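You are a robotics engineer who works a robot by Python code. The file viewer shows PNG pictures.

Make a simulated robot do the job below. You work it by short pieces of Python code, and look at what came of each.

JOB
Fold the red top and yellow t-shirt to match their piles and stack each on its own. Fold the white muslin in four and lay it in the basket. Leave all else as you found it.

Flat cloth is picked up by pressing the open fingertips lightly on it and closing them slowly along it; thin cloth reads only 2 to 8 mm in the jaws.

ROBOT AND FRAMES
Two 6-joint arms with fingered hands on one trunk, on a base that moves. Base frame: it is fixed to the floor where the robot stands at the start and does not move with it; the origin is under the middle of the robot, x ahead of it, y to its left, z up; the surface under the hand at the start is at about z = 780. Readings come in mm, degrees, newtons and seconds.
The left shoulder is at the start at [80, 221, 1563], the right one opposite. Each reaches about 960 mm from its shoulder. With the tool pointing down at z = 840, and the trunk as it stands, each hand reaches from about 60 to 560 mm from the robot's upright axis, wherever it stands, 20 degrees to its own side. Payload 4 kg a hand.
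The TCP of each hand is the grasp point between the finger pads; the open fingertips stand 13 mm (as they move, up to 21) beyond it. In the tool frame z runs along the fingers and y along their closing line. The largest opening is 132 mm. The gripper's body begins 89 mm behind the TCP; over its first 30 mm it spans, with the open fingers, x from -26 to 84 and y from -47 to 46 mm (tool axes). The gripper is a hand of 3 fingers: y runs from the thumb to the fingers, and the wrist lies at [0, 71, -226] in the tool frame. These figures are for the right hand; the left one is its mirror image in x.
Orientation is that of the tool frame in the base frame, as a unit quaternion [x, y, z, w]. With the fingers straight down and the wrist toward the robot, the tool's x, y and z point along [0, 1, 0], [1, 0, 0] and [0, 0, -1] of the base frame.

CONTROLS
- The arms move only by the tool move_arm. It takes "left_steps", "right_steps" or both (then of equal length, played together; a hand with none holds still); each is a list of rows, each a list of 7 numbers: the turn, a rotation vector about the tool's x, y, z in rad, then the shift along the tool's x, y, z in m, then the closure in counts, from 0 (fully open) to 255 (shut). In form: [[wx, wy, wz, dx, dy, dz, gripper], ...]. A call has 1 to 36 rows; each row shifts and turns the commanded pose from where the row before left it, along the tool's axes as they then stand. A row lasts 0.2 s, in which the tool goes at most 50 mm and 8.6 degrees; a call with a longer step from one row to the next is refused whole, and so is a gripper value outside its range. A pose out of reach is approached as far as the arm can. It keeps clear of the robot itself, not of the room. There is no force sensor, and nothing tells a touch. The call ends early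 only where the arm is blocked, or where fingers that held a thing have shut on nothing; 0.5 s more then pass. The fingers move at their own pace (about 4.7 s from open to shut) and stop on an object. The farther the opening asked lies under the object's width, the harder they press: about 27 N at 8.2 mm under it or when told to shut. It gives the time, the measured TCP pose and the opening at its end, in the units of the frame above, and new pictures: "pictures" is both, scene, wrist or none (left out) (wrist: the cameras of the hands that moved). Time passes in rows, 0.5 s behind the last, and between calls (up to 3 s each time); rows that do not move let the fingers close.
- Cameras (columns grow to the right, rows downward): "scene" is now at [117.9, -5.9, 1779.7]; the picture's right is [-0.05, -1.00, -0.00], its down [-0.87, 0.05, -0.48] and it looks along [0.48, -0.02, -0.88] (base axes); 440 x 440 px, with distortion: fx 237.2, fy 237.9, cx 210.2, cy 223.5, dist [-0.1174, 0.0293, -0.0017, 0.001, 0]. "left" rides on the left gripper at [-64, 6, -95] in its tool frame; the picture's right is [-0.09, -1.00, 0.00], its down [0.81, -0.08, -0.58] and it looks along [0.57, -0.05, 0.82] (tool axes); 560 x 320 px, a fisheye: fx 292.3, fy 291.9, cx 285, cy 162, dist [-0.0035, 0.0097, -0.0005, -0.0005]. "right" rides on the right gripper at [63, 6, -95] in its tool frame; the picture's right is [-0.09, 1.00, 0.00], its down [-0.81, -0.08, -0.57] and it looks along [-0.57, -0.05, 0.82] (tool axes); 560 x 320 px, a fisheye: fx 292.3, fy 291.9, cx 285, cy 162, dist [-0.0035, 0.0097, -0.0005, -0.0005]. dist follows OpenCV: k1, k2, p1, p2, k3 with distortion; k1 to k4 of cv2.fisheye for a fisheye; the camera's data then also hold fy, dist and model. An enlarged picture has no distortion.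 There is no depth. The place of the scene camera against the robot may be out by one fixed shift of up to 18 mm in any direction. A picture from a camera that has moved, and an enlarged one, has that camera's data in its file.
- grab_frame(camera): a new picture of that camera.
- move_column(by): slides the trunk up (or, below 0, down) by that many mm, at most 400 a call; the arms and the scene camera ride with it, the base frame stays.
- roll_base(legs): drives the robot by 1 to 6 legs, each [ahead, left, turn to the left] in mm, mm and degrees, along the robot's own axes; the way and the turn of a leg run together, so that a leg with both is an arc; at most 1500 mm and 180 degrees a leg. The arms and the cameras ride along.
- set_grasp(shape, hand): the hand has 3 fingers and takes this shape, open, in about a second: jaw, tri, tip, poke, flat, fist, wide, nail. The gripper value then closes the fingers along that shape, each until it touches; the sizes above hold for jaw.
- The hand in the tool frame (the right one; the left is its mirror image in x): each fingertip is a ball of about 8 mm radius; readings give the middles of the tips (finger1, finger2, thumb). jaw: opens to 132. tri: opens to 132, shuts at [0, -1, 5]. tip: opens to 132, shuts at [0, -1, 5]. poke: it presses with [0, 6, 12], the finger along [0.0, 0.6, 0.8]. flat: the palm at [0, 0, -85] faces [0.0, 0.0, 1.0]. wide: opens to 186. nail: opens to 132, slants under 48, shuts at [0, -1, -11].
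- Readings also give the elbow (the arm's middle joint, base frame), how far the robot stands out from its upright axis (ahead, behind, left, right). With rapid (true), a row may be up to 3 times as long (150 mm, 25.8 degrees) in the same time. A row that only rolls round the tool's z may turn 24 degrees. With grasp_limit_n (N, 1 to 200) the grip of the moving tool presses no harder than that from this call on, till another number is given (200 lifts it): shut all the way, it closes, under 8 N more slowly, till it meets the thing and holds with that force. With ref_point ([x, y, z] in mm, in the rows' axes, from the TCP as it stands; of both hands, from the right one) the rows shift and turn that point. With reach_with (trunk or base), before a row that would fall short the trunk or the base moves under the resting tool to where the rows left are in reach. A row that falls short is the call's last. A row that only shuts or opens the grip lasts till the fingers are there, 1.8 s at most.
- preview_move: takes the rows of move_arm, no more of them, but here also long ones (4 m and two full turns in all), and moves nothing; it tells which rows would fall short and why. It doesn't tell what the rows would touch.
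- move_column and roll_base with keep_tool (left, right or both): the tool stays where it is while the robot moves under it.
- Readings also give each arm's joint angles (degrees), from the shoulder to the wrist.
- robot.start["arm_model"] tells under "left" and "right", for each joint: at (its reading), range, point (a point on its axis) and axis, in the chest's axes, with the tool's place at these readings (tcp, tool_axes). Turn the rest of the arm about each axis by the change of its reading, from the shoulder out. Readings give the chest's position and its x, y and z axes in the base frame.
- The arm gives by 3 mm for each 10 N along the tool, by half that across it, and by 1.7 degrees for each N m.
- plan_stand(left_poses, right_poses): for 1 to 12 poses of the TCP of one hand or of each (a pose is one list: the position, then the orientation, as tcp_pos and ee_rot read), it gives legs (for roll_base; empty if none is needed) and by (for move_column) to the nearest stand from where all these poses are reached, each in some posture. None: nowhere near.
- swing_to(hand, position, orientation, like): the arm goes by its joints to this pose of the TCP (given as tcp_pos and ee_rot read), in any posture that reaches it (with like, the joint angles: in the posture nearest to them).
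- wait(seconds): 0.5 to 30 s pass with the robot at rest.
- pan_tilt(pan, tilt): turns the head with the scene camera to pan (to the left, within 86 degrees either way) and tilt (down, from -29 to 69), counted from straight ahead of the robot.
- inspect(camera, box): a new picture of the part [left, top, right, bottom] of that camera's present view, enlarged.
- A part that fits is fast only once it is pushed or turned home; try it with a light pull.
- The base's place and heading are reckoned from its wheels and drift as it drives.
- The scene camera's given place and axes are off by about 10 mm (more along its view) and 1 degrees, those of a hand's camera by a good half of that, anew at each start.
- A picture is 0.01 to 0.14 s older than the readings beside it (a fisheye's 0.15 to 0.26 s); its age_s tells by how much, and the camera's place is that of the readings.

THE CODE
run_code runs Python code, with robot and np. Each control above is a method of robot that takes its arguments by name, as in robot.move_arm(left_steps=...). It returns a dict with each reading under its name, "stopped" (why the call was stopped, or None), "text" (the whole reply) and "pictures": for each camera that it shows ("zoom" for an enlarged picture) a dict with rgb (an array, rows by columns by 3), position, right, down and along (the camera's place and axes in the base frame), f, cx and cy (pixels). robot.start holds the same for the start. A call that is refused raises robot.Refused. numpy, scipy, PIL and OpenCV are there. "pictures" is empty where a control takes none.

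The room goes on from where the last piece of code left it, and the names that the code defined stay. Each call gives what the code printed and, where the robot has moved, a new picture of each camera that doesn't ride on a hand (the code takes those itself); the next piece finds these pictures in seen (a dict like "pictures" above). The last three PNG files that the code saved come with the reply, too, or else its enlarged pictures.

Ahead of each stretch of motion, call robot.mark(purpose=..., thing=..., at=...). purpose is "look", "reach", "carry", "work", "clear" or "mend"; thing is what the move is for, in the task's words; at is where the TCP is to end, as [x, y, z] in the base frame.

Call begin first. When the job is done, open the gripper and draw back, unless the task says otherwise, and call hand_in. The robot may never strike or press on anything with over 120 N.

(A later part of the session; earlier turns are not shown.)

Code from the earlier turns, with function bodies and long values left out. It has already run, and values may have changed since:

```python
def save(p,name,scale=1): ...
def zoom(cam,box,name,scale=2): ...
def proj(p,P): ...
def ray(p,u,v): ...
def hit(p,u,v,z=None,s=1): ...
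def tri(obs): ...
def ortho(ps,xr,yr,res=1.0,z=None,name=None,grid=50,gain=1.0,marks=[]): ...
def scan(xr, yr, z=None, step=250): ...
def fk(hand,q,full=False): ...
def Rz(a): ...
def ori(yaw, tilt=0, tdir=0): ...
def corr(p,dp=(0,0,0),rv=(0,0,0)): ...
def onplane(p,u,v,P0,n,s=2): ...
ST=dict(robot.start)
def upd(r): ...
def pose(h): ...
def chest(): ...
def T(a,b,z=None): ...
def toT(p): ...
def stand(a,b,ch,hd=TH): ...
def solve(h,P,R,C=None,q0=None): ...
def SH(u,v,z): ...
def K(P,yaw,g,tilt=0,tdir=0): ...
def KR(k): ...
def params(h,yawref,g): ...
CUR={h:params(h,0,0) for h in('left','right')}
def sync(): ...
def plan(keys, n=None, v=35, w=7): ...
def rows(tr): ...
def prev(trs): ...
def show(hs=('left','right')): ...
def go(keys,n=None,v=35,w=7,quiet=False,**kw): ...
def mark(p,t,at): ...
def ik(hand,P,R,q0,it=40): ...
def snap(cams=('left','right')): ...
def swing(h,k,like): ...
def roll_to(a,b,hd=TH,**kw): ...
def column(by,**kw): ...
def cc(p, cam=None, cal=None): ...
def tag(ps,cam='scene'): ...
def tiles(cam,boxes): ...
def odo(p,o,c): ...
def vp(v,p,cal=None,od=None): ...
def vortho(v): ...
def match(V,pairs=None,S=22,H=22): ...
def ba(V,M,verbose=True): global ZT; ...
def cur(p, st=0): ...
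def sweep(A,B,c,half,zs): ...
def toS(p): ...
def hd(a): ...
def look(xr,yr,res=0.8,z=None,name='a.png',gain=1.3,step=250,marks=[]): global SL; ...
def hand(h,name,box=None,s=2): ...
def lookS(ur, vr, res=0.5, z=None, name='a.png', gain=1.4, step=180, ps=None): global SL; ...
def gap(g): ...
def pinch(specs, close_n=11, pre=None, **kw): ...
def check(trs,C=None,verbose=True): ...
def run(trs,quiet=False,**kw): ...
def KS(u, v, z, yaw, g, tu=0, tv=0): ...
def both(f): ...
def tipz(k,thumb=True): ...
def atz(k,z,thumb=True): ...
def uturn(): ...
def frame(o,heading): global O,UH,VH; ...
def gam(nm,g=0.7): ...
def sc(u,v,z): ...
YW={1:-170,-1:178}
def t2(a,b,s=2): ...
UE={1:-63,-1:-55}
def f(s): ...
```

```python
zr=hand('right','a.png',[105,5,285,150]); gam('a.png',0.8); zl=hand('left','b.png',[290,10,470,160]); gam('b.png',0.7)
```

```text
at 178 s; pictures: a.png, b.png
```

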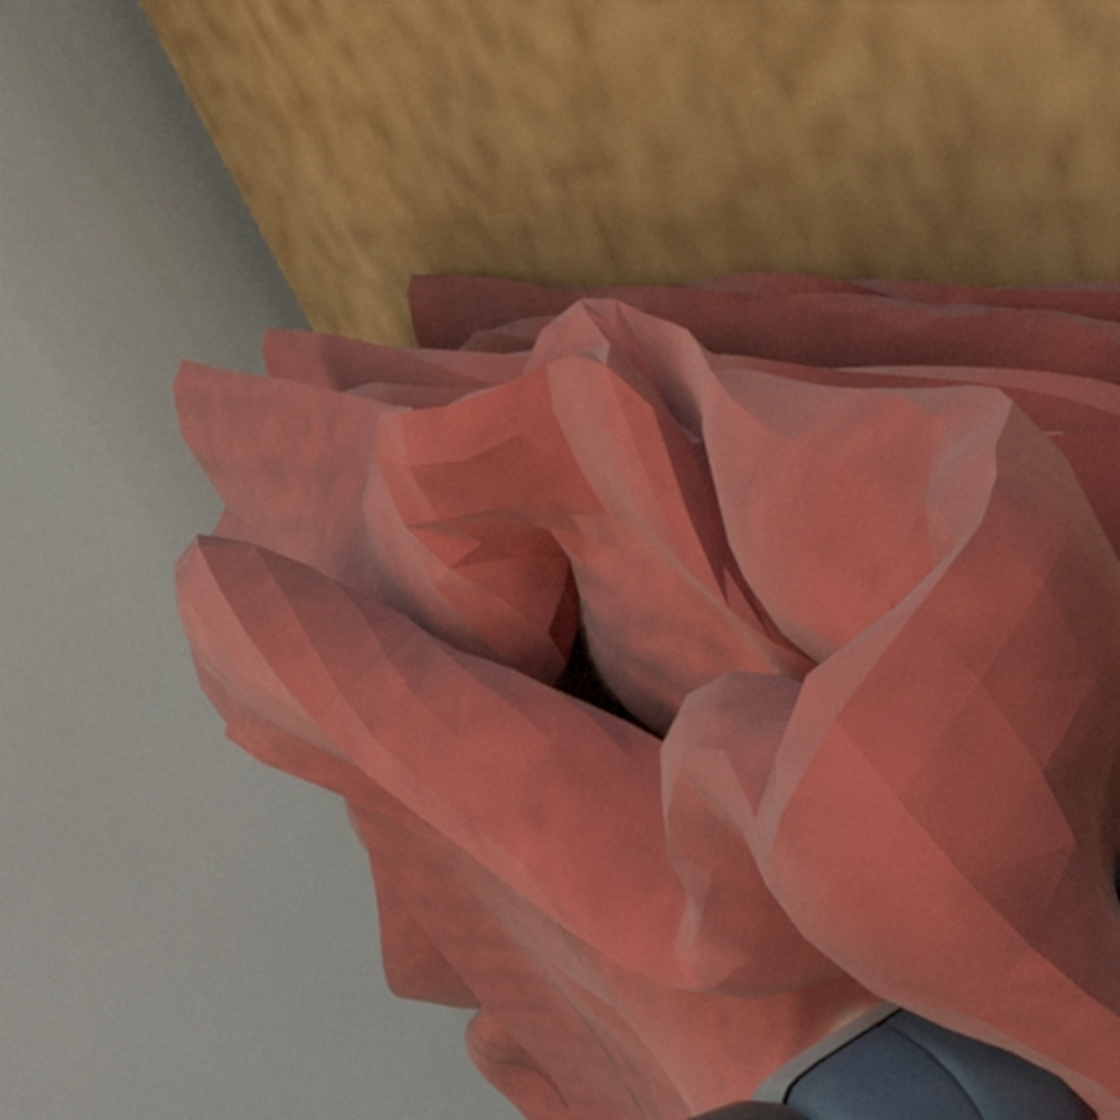

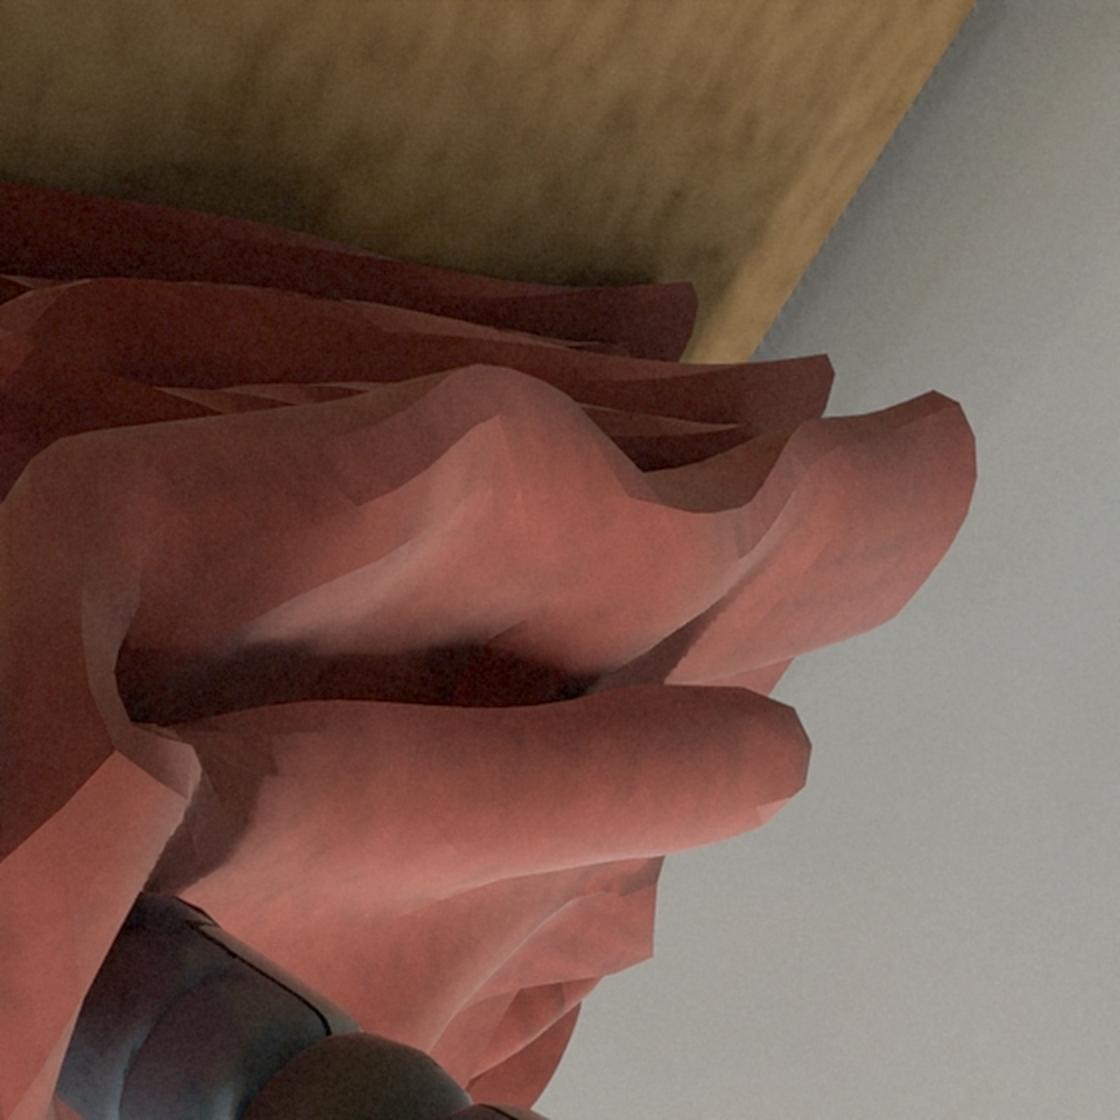

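```python
def lowz(k): return min(tipz(k),tipz(k,False))
def atlow(k,z):
    k=k.copy(); k[2]+=z-lowz(k); return k
L=[KS(-93,50,866,-170,195,34,-7),KS(-95,55,915,-168,200,26,-12),KS(10,0,925,-160,235,16,-22),KS(62,-52,880,-155,245,12,-22),atlow(KS(64,-56,840,-155,245,12,-22),824)]
trs=plan({'left':L},n=[5,3,5,4,4])
if check(trs):
    mark('mend','red top',L[-1]); run(trs)
    hand('right','b.png'); gam('b.png'); hand('left','c.png'); gam('c.png'); lookS([-130,170],[-150,150],0.35,z=835,name='a.png')
```

```text
left 21 rows; min [ -12.  -10.   63.  -26.  -57. -157.] max [  -4.   29.  115.   -1.  -24. -131.] maxstep 8.0 bad []
left pos [1008.2, 249.7, 850.2] cmd [1008.   250.2  841.9 -164.     8.4  -23.6  245. ] w 7.6 tips [[-12.1, 9.1, 2.6], [12.2, 10.7, 5.2], [0.2, -11.4, 3.7]] q [-12.0, 28.4, 0.0, 65.3, -10.5, -47.2, -130.9]
base [276.5, 301.6, -7.9] chest [275.9, 300.5, 1380.4] t 183.4
at 184 s; pictures: scene, b.png, c.png, a.png
```

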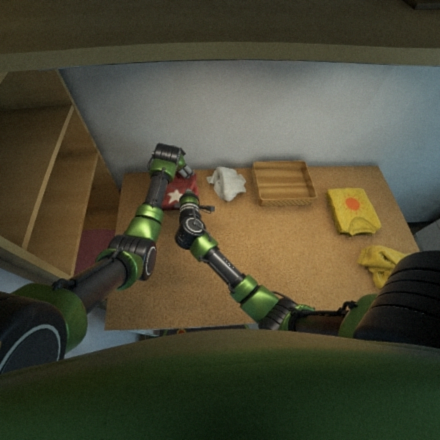

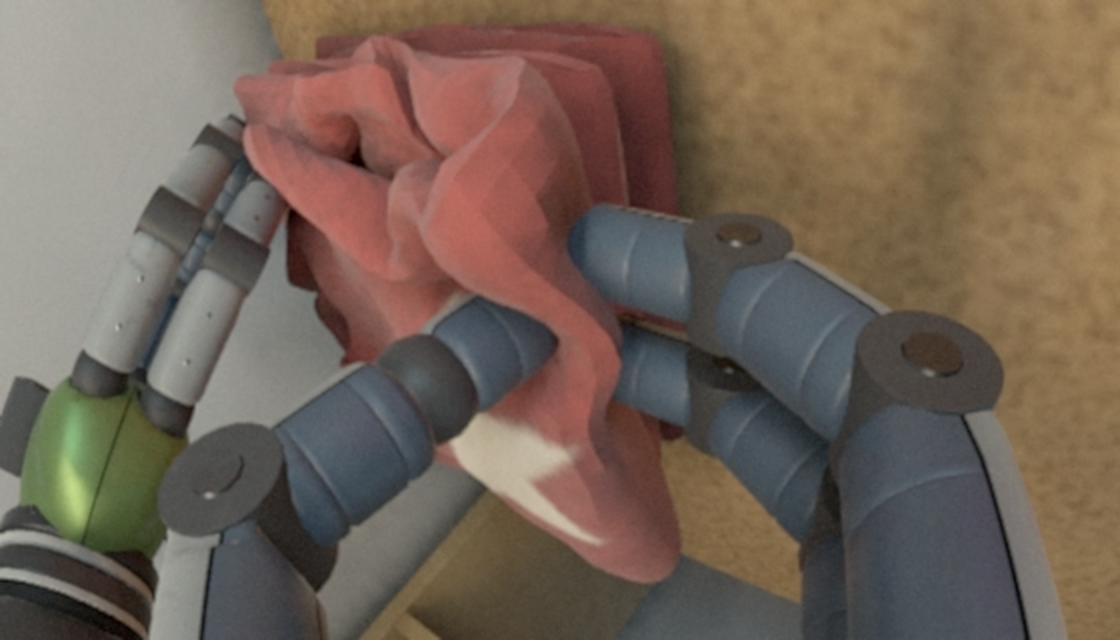

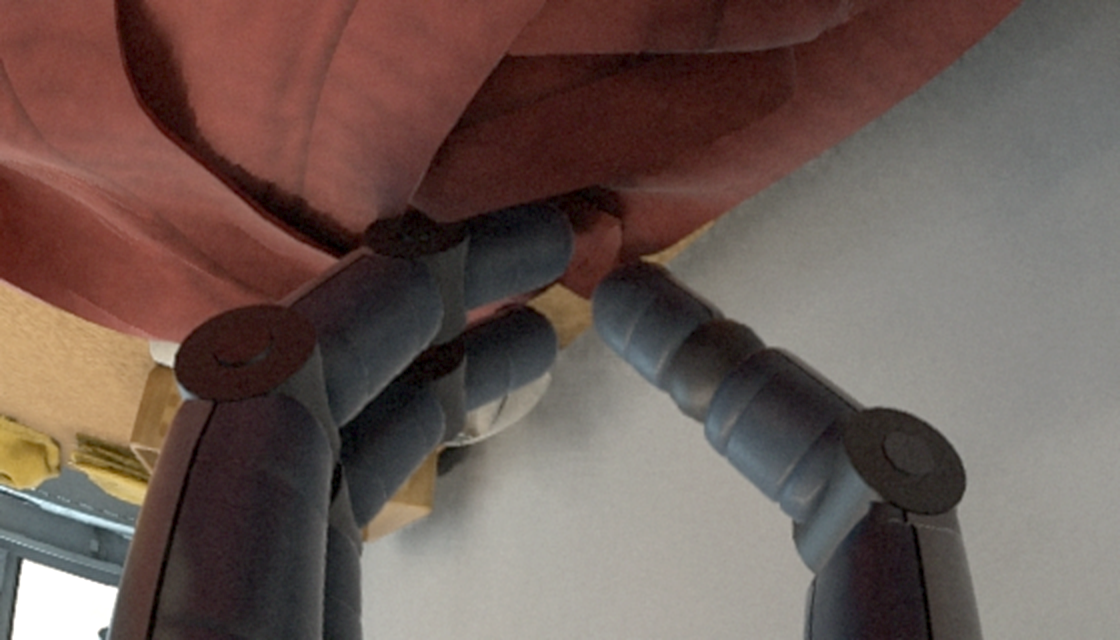

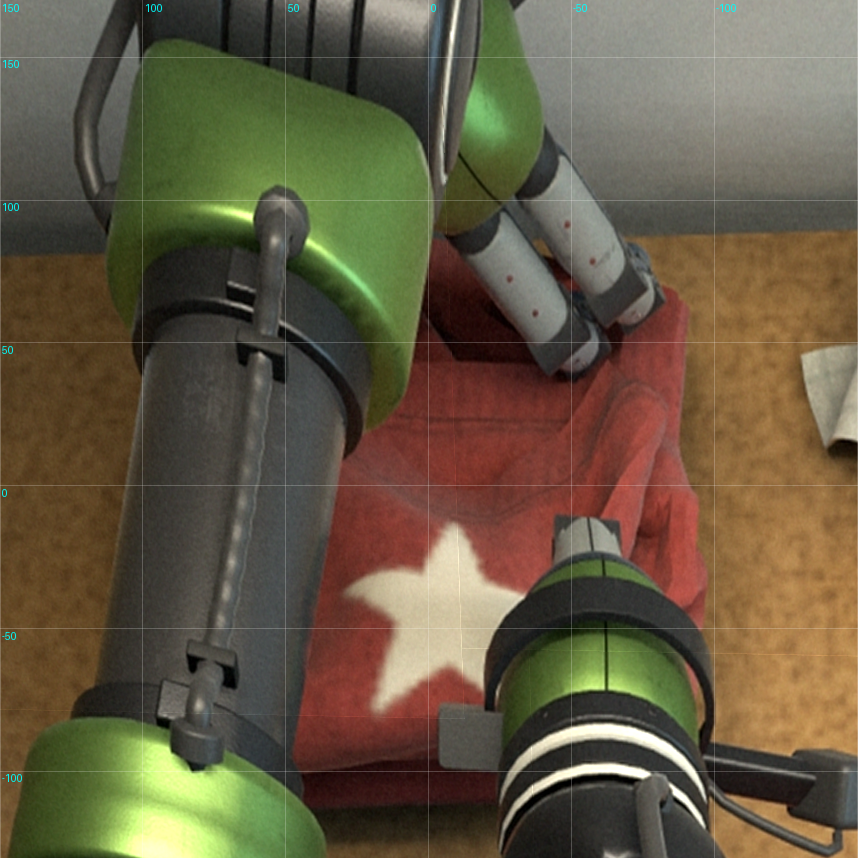

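```python
kl=CUR['left'].copy(); kl[2]+=4.5
mark('mend','red top',SH(-134,-54,852))
go({'left':[kl,kl],'right':[KS(-110,-55,860,178,255,38,7),KS(-134,-56,852,178,255,42,7)]},n=[2,4])
hand('right','b.png'); gam('b.png'); hand('right','c.png',[105,5,315,170]); gam('c.png',0.8); lookS([-170,170],[-150,150],0.4,z=835,name='a.png')
```

```text
left pos [1009.5, 250.6, 852.8] cmd [1008.   250.2  846.4 -164.     8.4  -23.6  245. ] w 5.3 tips [[-11.5, 11.4, 6.7], [12.2, 10.7, 5.2], [0.2, -11.4, 3.7]] q [-11.9, 28.3, 0.0, 65.9, -10.4, -47.7, -131.2]
right pos [813.6, 281.4, 852.1] cmd [812.4 281.2 852.  169.   42.6   0.3 255. ] w 13.7 tips [[12.0, 8.9, 2.3], [-11.6, 10.2, 3.0], [0.7, -8.7, 1.6]] q [-46.1, -3.0, 0.0, 93.9, -78.2, -45.9, -91.1]
base [276.7, 301.5, -7.9] chest [277.4, 300.7, 1380.2] t 186.1
at 190 s; pictures: scene, b.png, c.png, a.png
```

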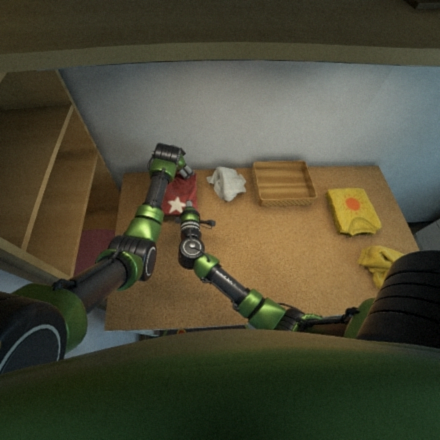

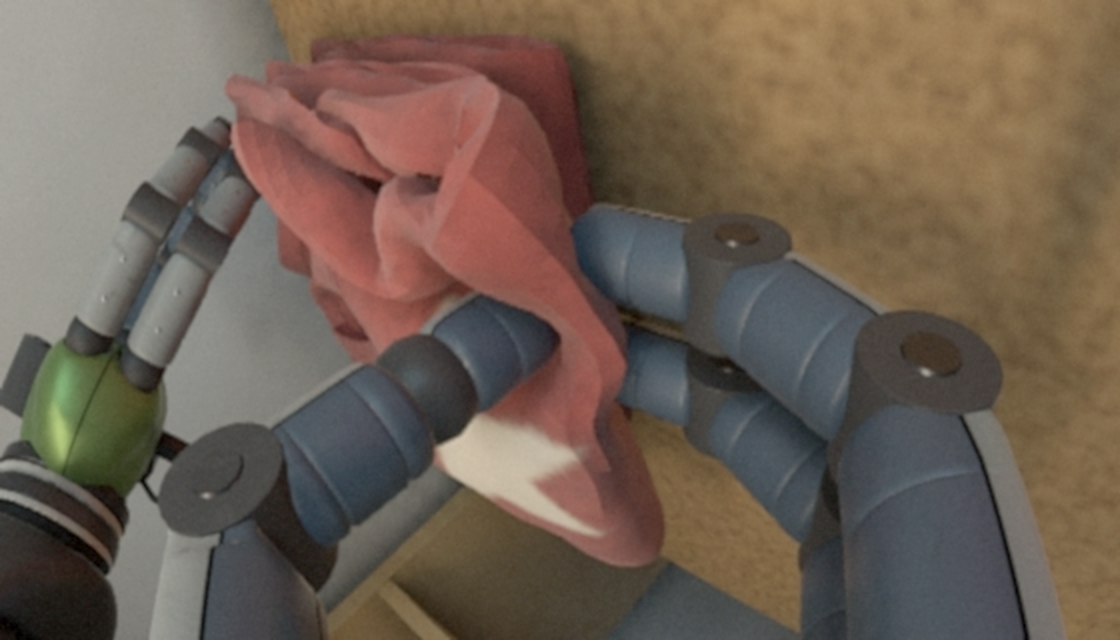

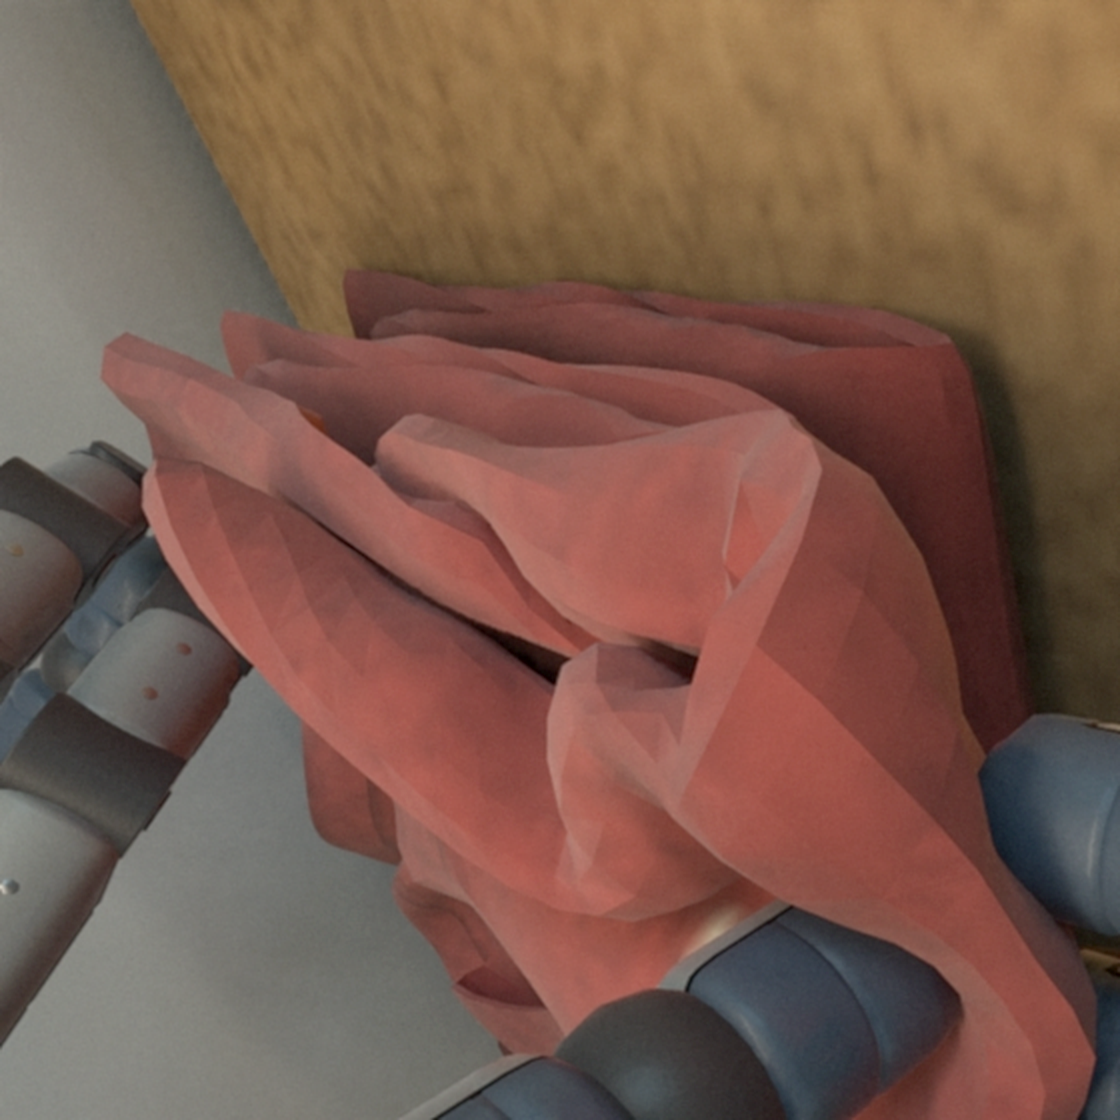

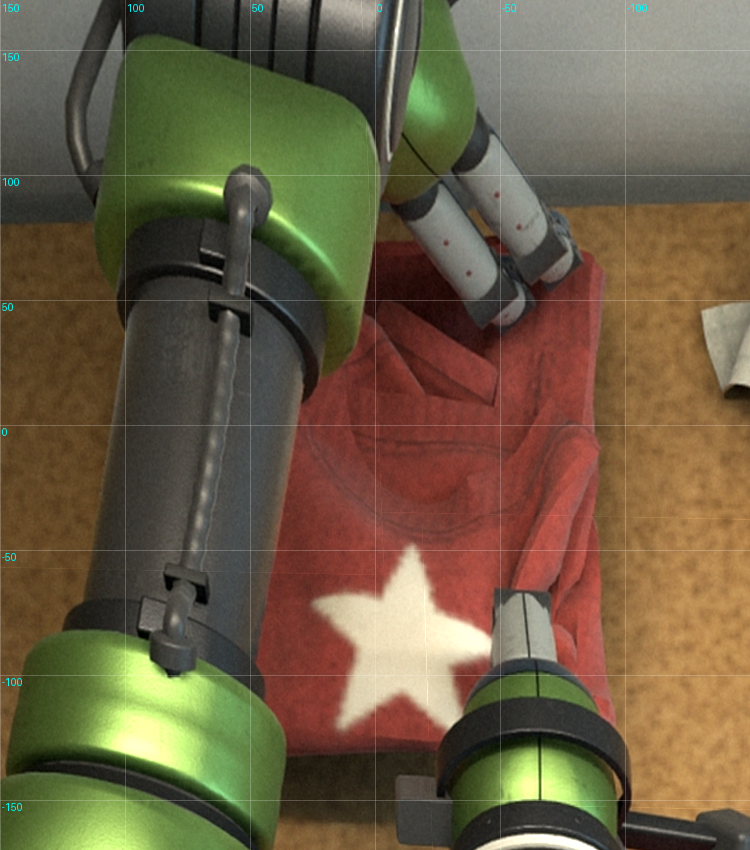

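```python
kl=CUR['left'].copy()
L=[kl,KS(62,-48,875,-157,240,12,-20),KS(45,0,915,-162,200,12,-15),KS(25,40,920,-168,175,10,-10),KS(15,52,920,-170,170,8,-8)]
R_=[KS(-122,-56,860,178,235,38,7),KS(-122,-57,864,178,195,36,7),KS(-125,-64,915,178,185,28,8),KS(-60,-66,930,178,175,16,8),KS(0,-60,920,178,170,8,8)]
trs=plan({'left':L,'right':R_},n=[2,4,4,4,4])
if check(trs):
    mark('mend','red top',L[-1]); run(trs)
    pr=hand('right','b.png'); gam('b.png'); pl=hand('left','c.png'); gam('c.png'); lookS([-170,170],[-150,150],0.4,z=850,name='a.png')
```

```text
left 18 rows; min [ -12.   22.   63.  -10.  -64. -163.] max [  -5.   29.   88.   -4.  -46. -131.] maxstep 4.0 bad []
right 18 rows; min [ -46.   -3.   79.  -78.  -63. -146.] max [-26.  28. 107. -18. -45. -91.] maxstep 6.0 bad []
left pos [977.2, 364.4, 919.5] cmd [ 976.4  364.5  920.  -179.     6.7   -9.2  170. ] w 42.9 tips [[-11.6, 29.5, 5.3], [11.2, 30.2, 5.2], [-0.6, -30.2, 3.9]] q [-4.7, 21.4, 0.0, 90.1, -3.7, -64.3, -162.9]
right pos [945.2, 255.7, 920.0] cmd [944.1 256.2 920.  169.    9.2   6.7 170. ] w 41.6 tips [[12.1, 30.5, 6.1], [-11.6, 29.7, 5.6], [-0.5, -29.8, 4.0]] q [-26.5, 27.0, 0.0, 81.1, -18.0, -63.0, -145.7]
base [276.7, 301.5, -7.9] chest [280.3, 300.4, 1380.2] t 195.0
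at 195 s; pictures: scene, b.png, c.png, a.png
```

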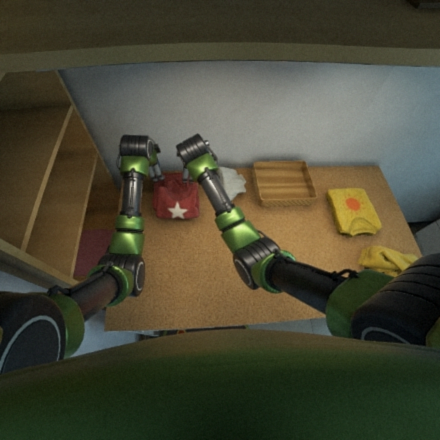

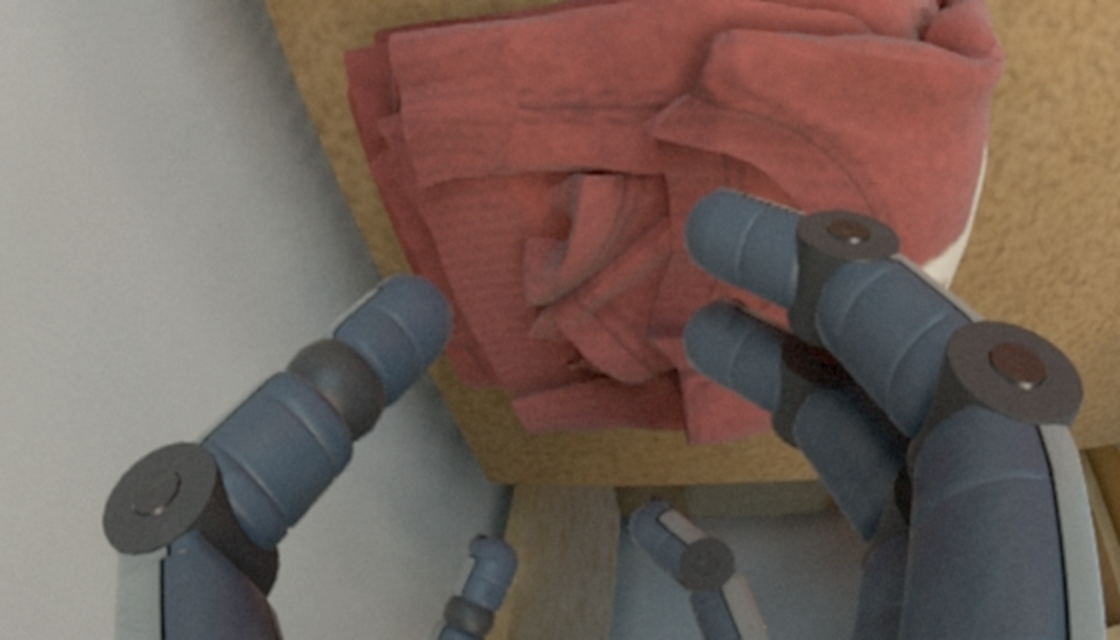

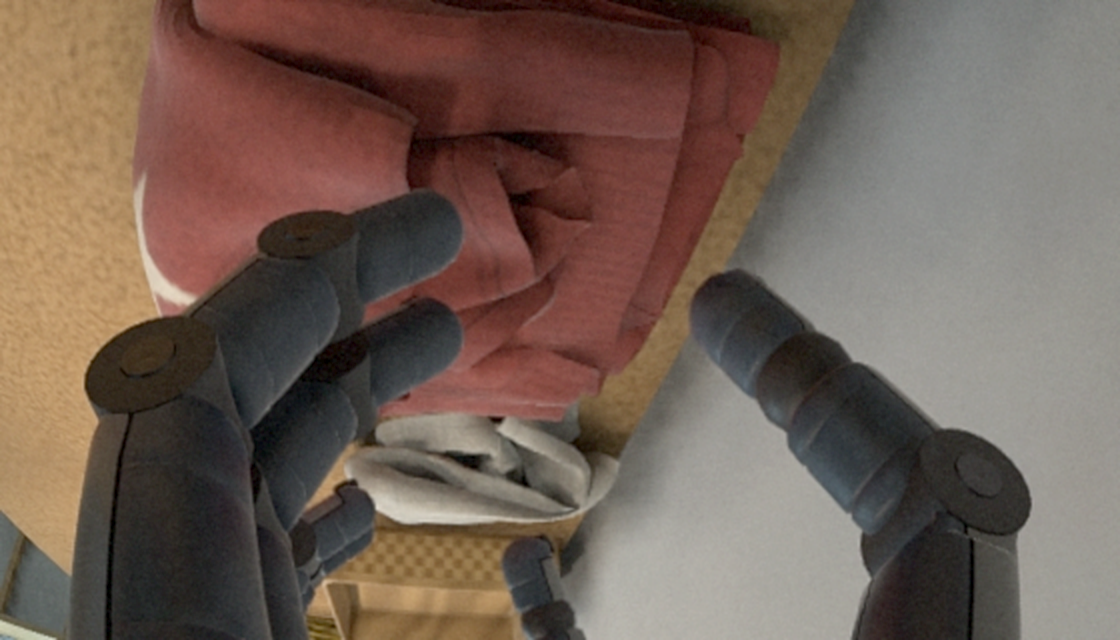

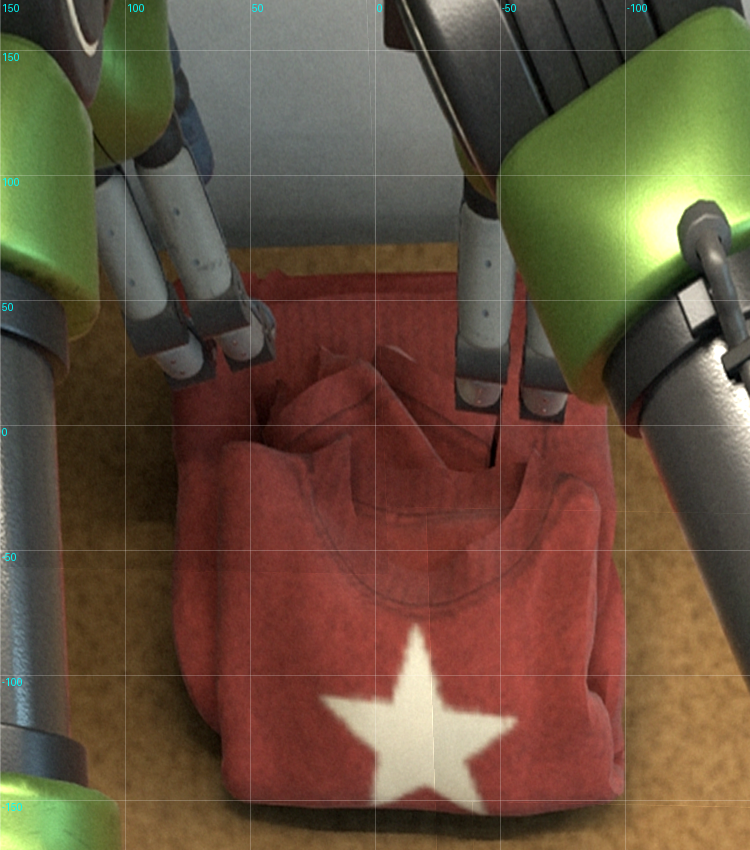

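```python
s0=SL[0]
def t3(*obs):
    X,e=tri([o if len(o)==3 and o[0] is s0 else (o[0],o[1]/2,o[2]/2) for o in obs]); return toS(X),X[2],e
print('L shoulder',t3((pl,415,122),(pr,690,443),sc(-7,59,850)))
print('R shoulder',t3((pr,716,36),sc(-25,-87,850)))
print('R collar tip',t3((pr,653,135),sc(-10,-62,850)))
print('hem R flap',t3((pr,420,186),(pl,600,372)),'hem L flap',t3((pl,680,138),(pr,513,403)))
print('hem R',toS(hit(pr,391,35,z=828,s=2)),'hem L',toS(hit(pl,692,32,z=830,s=2)))
print('cuff',t3((pl,587,222),(pr,533,335)))
print('star tip L',t3((pl,143,172),sc(-109,22,850)))
```

```text
L shoulder (array([-21.8,  56.9]), np.float64(867.6), [2.2, 0.6, 2.5])
R shoulder (array([-30.7, -88.2]), np.float64(857.3), [1.0, 1.0])
R collar tip (array([-14. , -62.5]), np.float64(855.4), [0.1, 0.1])
hem R flap (array([ 61.1, -46. ]), np.float64(843.6), [1.4, 1.4]) hem L flap (array([52. , 60.6]), np.float64(845.5), [0.1, 0.1])
hem R [ 61.4 -92.9] hem L [48.6 89.6]
cuff (array([35.7, 22.7]), np.float64(842.3), [0.5, 0.5])
star tip L (array([-109.2,   22.5]), np.float64(849.7), [0.6, 0.6])
at 195 s; pictures: none, as the robot has not moved
```

```python
print('table back edge',[toS(hit(pr,u,v,z=780,s=2)) for u,v in[(268,5),(350,200)]],[toS(hit(pl,u,v,z=780,s=2)) for u,v in[(850,10),(735,250)]])
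mark('mend','red top',SH(60,52,920))
a,b=toT(ST['robot x, y, heading']); roll_to(a+48,b,ST['robot x, y, heading'][2]); show()
pr=hand('right','b.png'); gam('b.png'); pl=hand('left','c.png'); gam('c.png'); lookS([-170,170],[-150,150],0.4,z=840,name='a.png')
```

```text
table back edge [array([ 135.3, -109. ]), array([131.3,  -8.5])] [array([128.5, 113.9]), array([133.8, -16.1])]
roll None [318.2, 296.7, -8.2] [277.3 335.2]
left pos [1023.1, 356.7, 920.0] cmd [1023.1  356.7  920.  -179.1    6.6   -9.   170. ] w 42.9 tips [[-11.6, 29.5, 5.3], [11.2, 30.2, 5.2], [-0.6, -30.2, 3.9]] q [-4.7, 21.4, 0.0, 90.1, -3.7, -64.3, -162.9]
right pos [990.6, 248.5, 920.4] cmd [990.6 248.5 920.4 168.8   9.2   6.7 170. ] w 41.6 tips [[12.1, 30.5, 6.1], [-11.6, 29.7, 5.6], [-0.5, -29.8, 4.0]] q [-26.6, 27.0, 0.0, 81.2, -18.0, -63.0, -145.7]
base [318.2, 296.7, -8.2] chest [325.7, 294.1, 1380.2] t 196.8
at 197 s; pictures: scene, b.png, c.png, a.png
```

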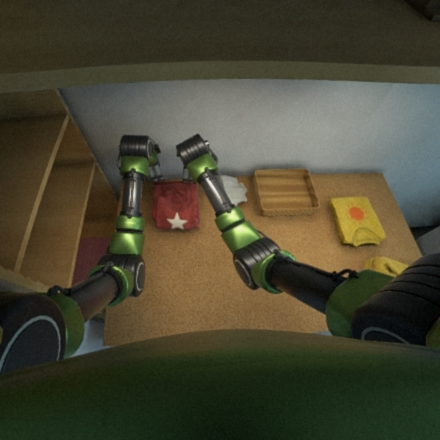

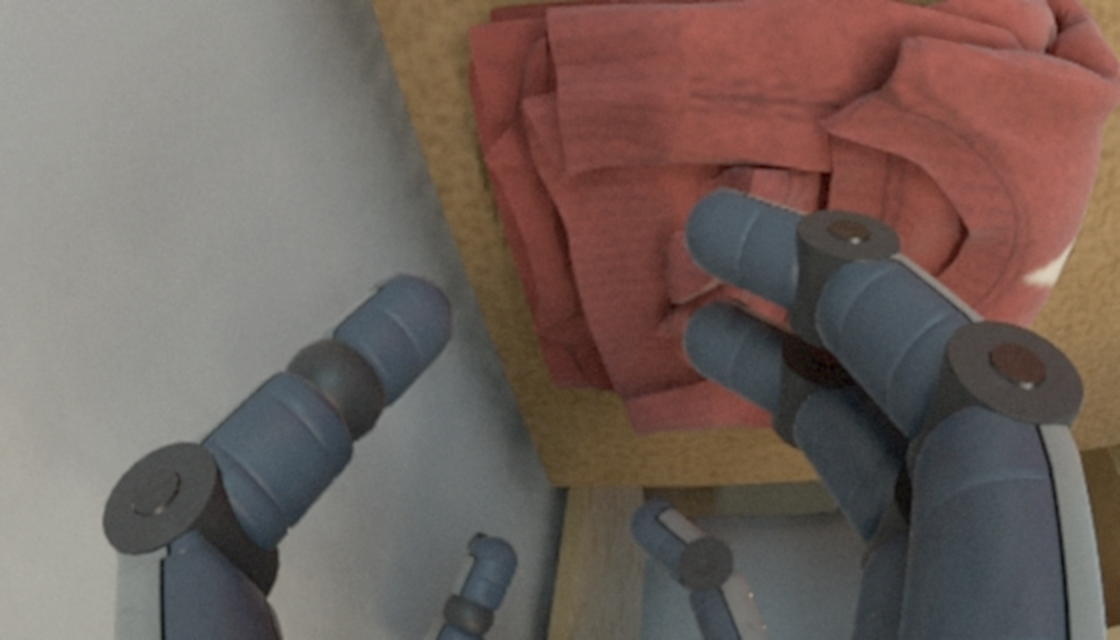

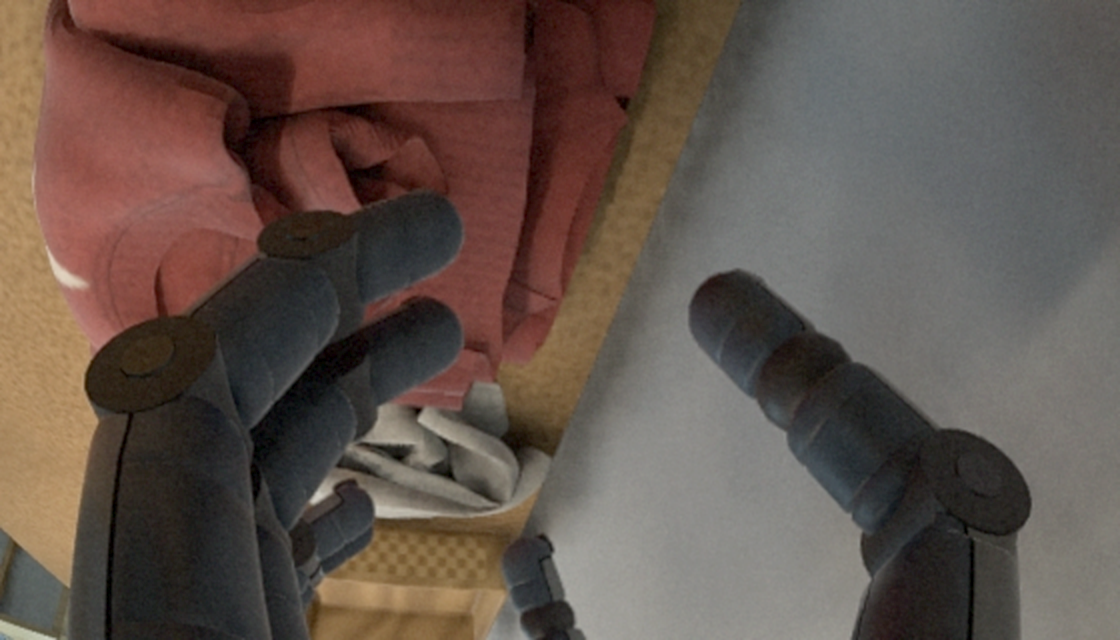

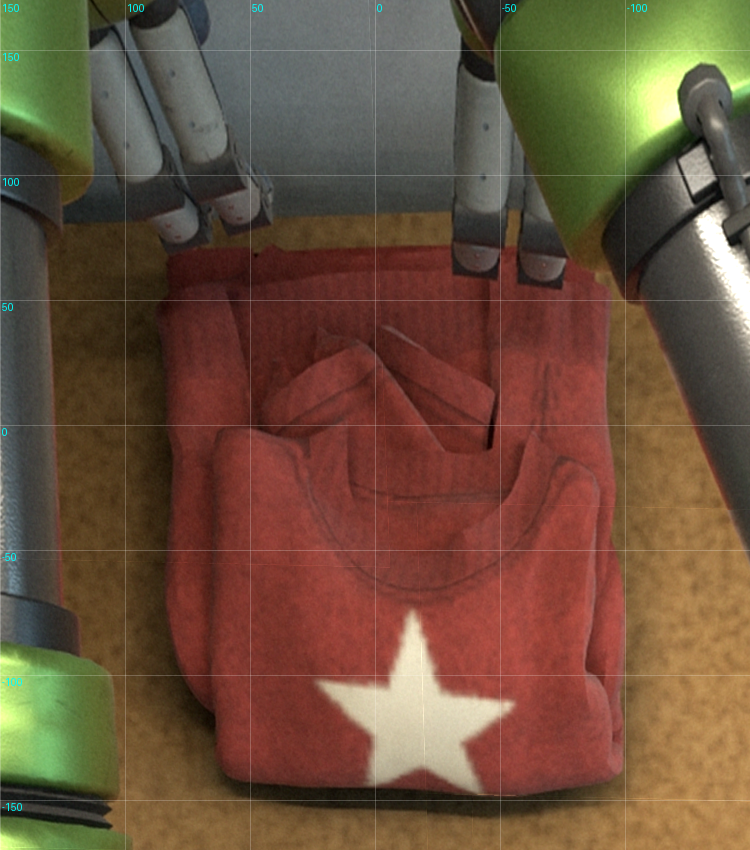

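```python
HE={1:52,-1:62}; HV={1:69,-1:-68}; YW={1:-172,-1:178}
def f(s):
    e=HE[s]; v=HV[s]
    return [KS(e-14,v,868,YW[s],187,-6,-2*s),atz(KS(e-14,v,850,YW[s],187,-8,-2*s),829.5),atz(KS(e-22,v,850,YW[s],220,-9,-2*s),829.5),atz(KS(e-30,v,850,YW[s],255,-10,-2*s),830),atz(KS(e-30,v,850,YW[s],255,-10,-2*s),830)]
trs=plan(both(f),n=[4,3,4,5,2])
if check(trs):
    mark('mend','red top',SH(22,69,843)); run(trs)
    hand('right','b.png'); gam('b.png'); hand('left','c.png'); gam('c.png')
```

```text
left 18 rows; min [  -5.   22.   72.   -6.  -70. -167.] max [  -5.   27.   89.   -4.  -64. -163.] maxstep 4.0 bad []
right 18 rows; min [ -26.   27.   51.  -18.  -66. -149.] max [ -25.   39.   80.  -14.  -62. -146.] maxstep 7.0 bad []
left pos [987.8, 380.1, 844.7] cmd [ 986.   380.2  843.5 -181.   -10.2   -0.4  255. ] w 10.6 tips [[-12.0, 8.1, 3.4], [12.2, 6.7, 1.8], [-0.6, -3.9, -0.3]] q [-4.8, 24.8, 0.0, 75.8, -5.8, -71.0, -167.6]
right pos [975.7, 243.3, 844.3] cmd [974.5 243.3 843.5 169.   -9.6   3.5 255. ] w 11.4 tips [[11.9, 7.1, 2.1], [-11.4, 7.8, 2.5], [0.2, -4.8, -0.7]] q [-25.4, 36.5, 0.0, 56.4, -13.6, -65.7, -148.7]
base [318.3, 296.6, -8.2] chest [327.0, 293.6, 1380.2] t 200.6
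at 201 s; pictures: scene, b.png, c.png
```

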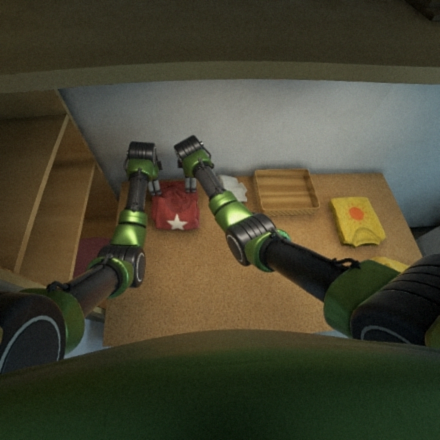

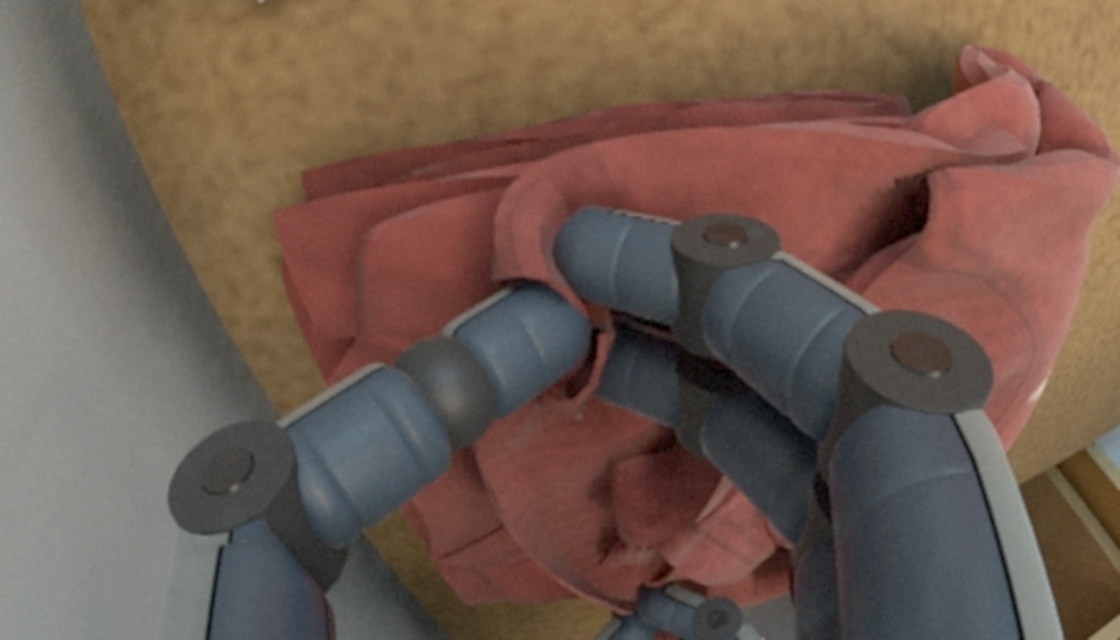

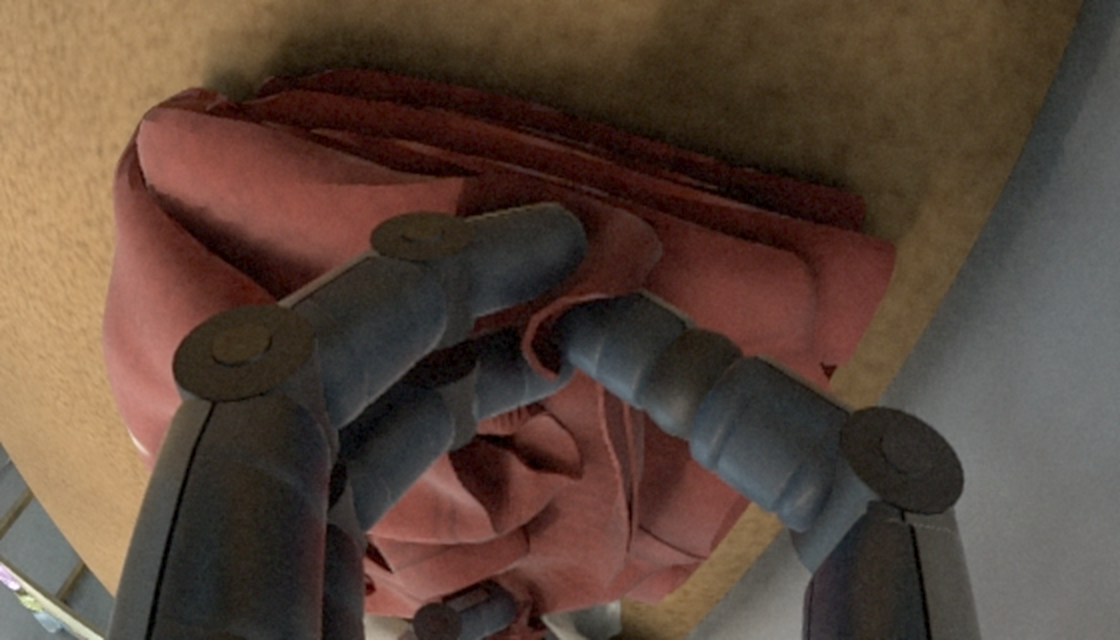

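```python
def f(s):
    v=HV[s]+3
    return [KS(HE[s]-22,v-2,853,YW[s],255,-10,-2*s),KS(57,v,851,YW[s],255,-12,-2*s)]
trs=plan(both(f),n=[2,5])
if check(trs):
    mark('mend','red top',SH(57,72,851)); run(trs)
    hand('right','b.png'); gam('b.png'); hand('left','c.png'); gam('c.png'); lookS([-170,170],[-150,150],0.4,z=840,name='a.png')
```

```text
left 7 rows; min [  -5.   25.   63.   -6.  -71. -168.] max [  -4.   33.   74.   -5.  -69. -167.] maxstep 3.0 bad []
right 7 rows; min [ -25.   37.   42.  -14.  -65. -149.] max [ -24.   45.   55.  -13.  -62. -148.] maxstep 3.0 bad []
left pos [1021.9, 378.0, 850.9] cmd [1021.1  377.7  851.  -181.   -12.2   -0.1  255. ] w 8.4 tips [[-11.5, 7.8, 3.9], [11.8, 6.5, 2.5], [-0.6, -3.9, -0.3]] q [-4.2, 32.3, 0.0, 64.9, -5.4, -69.6, -168.0]
right pos [1000.3, 242.3, 850.3] cmd [999.6 242.4 851.  169.  -11.5   3.9 255. ] w 7.2 tips [[11.8, 7.3, 2.8], [-12.3, 7.3, 3.2], [0.6, -3.7, -0.2]] q [-24.3, 44.0, 0.0, 44.2, -12.5, -62.9, -149.3]
base [318.3, 296.7, -8.2] chest [327.6, 293.9, 1380.1] t 202.6
at 203 s; pictures: scene, b.png, c.png, a.png
```

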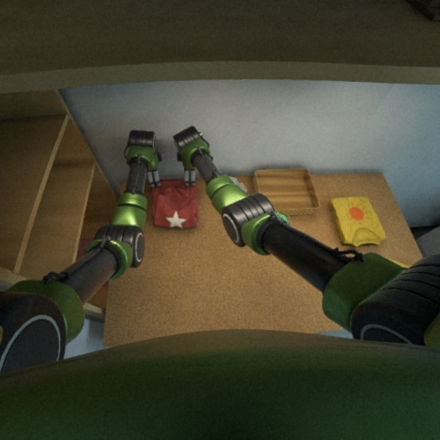

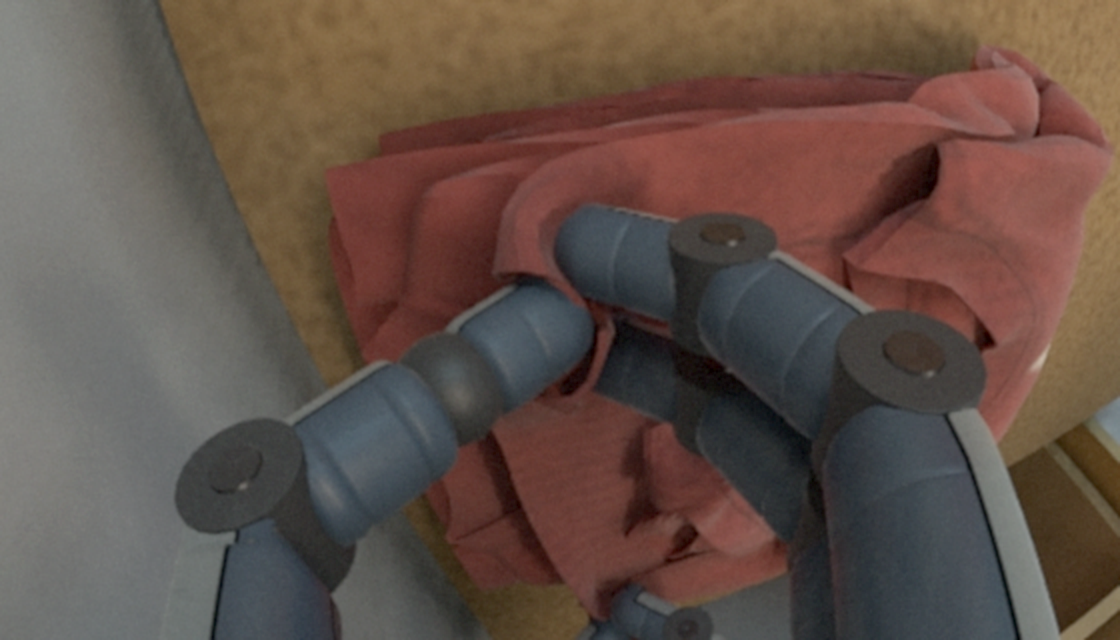

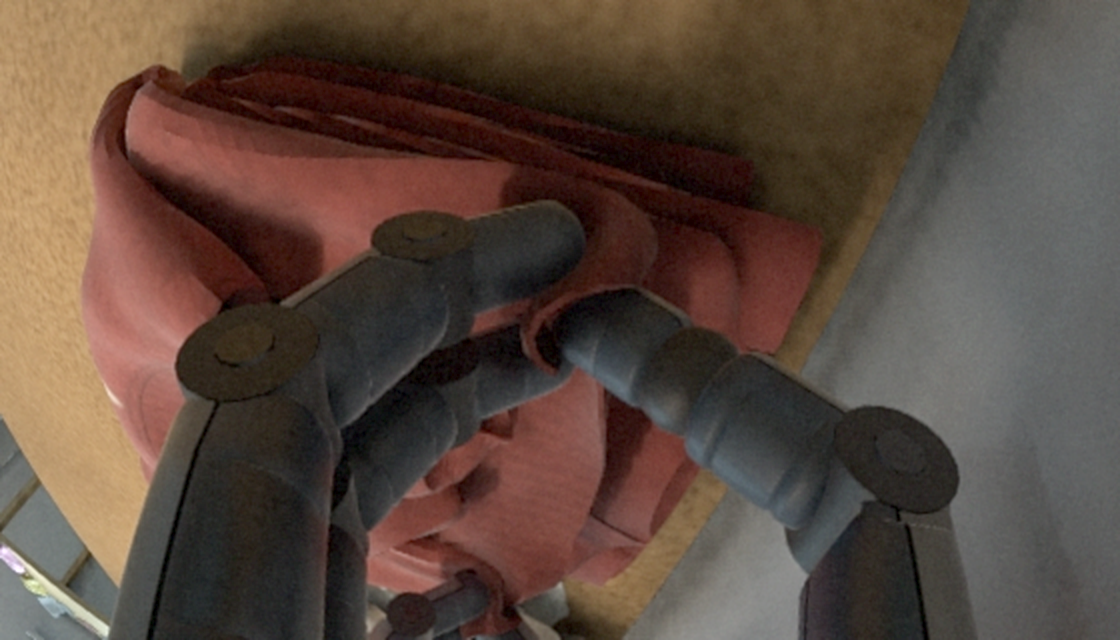

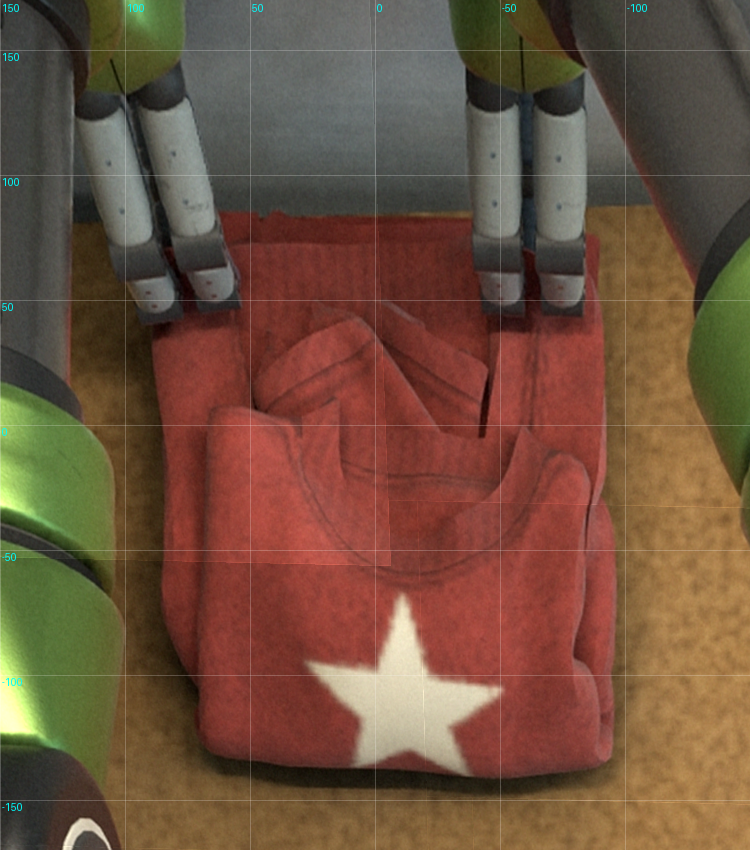

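```python
pr=hand('right','b.png'); pl=hand('left','c.png')
for z in(790,800,810,815,820): print(z,'R top',toS(hit(pr,328,170,z=z,s=2)),'R bottom',toS(hit(pr,380,135,z=z,s=2)),'L top',toS(hit(pl,822,232,z=z,s=2)),'L bottom',toS(hit(pl,750,160,z=z,s=2)))
print('table edge',[toS(hit(pr,u,v,z=780,s=2)) for u,v in[(160,5),(250,250)]],[toS(hit(pl,u,v,z=780,s=2)) for u,v in[(968,10),(860,280)]])
hand('right','a.png',[150,30,300,180]); gam('a.png',0.8); hand('left','b.png',[260,60,430,230]); gam('b.png',0.6); hand('left','c.png',[30,10,200,180]); gam('c.png',0.6)
```

```text
790 R top [104.7 -82.4] R bottom [ 89.3 -87.7] L top [112.6  82.6] L bottom [85.8 94.4]
800 R top [102.1 -85.5] R bottom [ 87.8 -90.4] L top [108.9  86.1] L bottom [83.9 97.1]
810 R top [ 99.5 -88.5] R bottom [ 86.2 -93.1] L top [105.2  89.7] L bottom [82.1 99.9]
815 R top [ 98.2 -90. ] R bottom [ 85.5 -94.4] L top [103.4  91.4] L bottom [ 81.1 101.2]
820 R top [ 96.8 -91.7] R bottom [ 84.7 -95.7] L top [101.6  93.1] L bottom [ 80.2 102.5]
table edge [array([ 138.4, -137.9]), array([138.3, -63.1])] [array([129.1, 156.6]), array([134.9,  69.2])]
at 203 s; pictures: a.png, b.png, c.png
```

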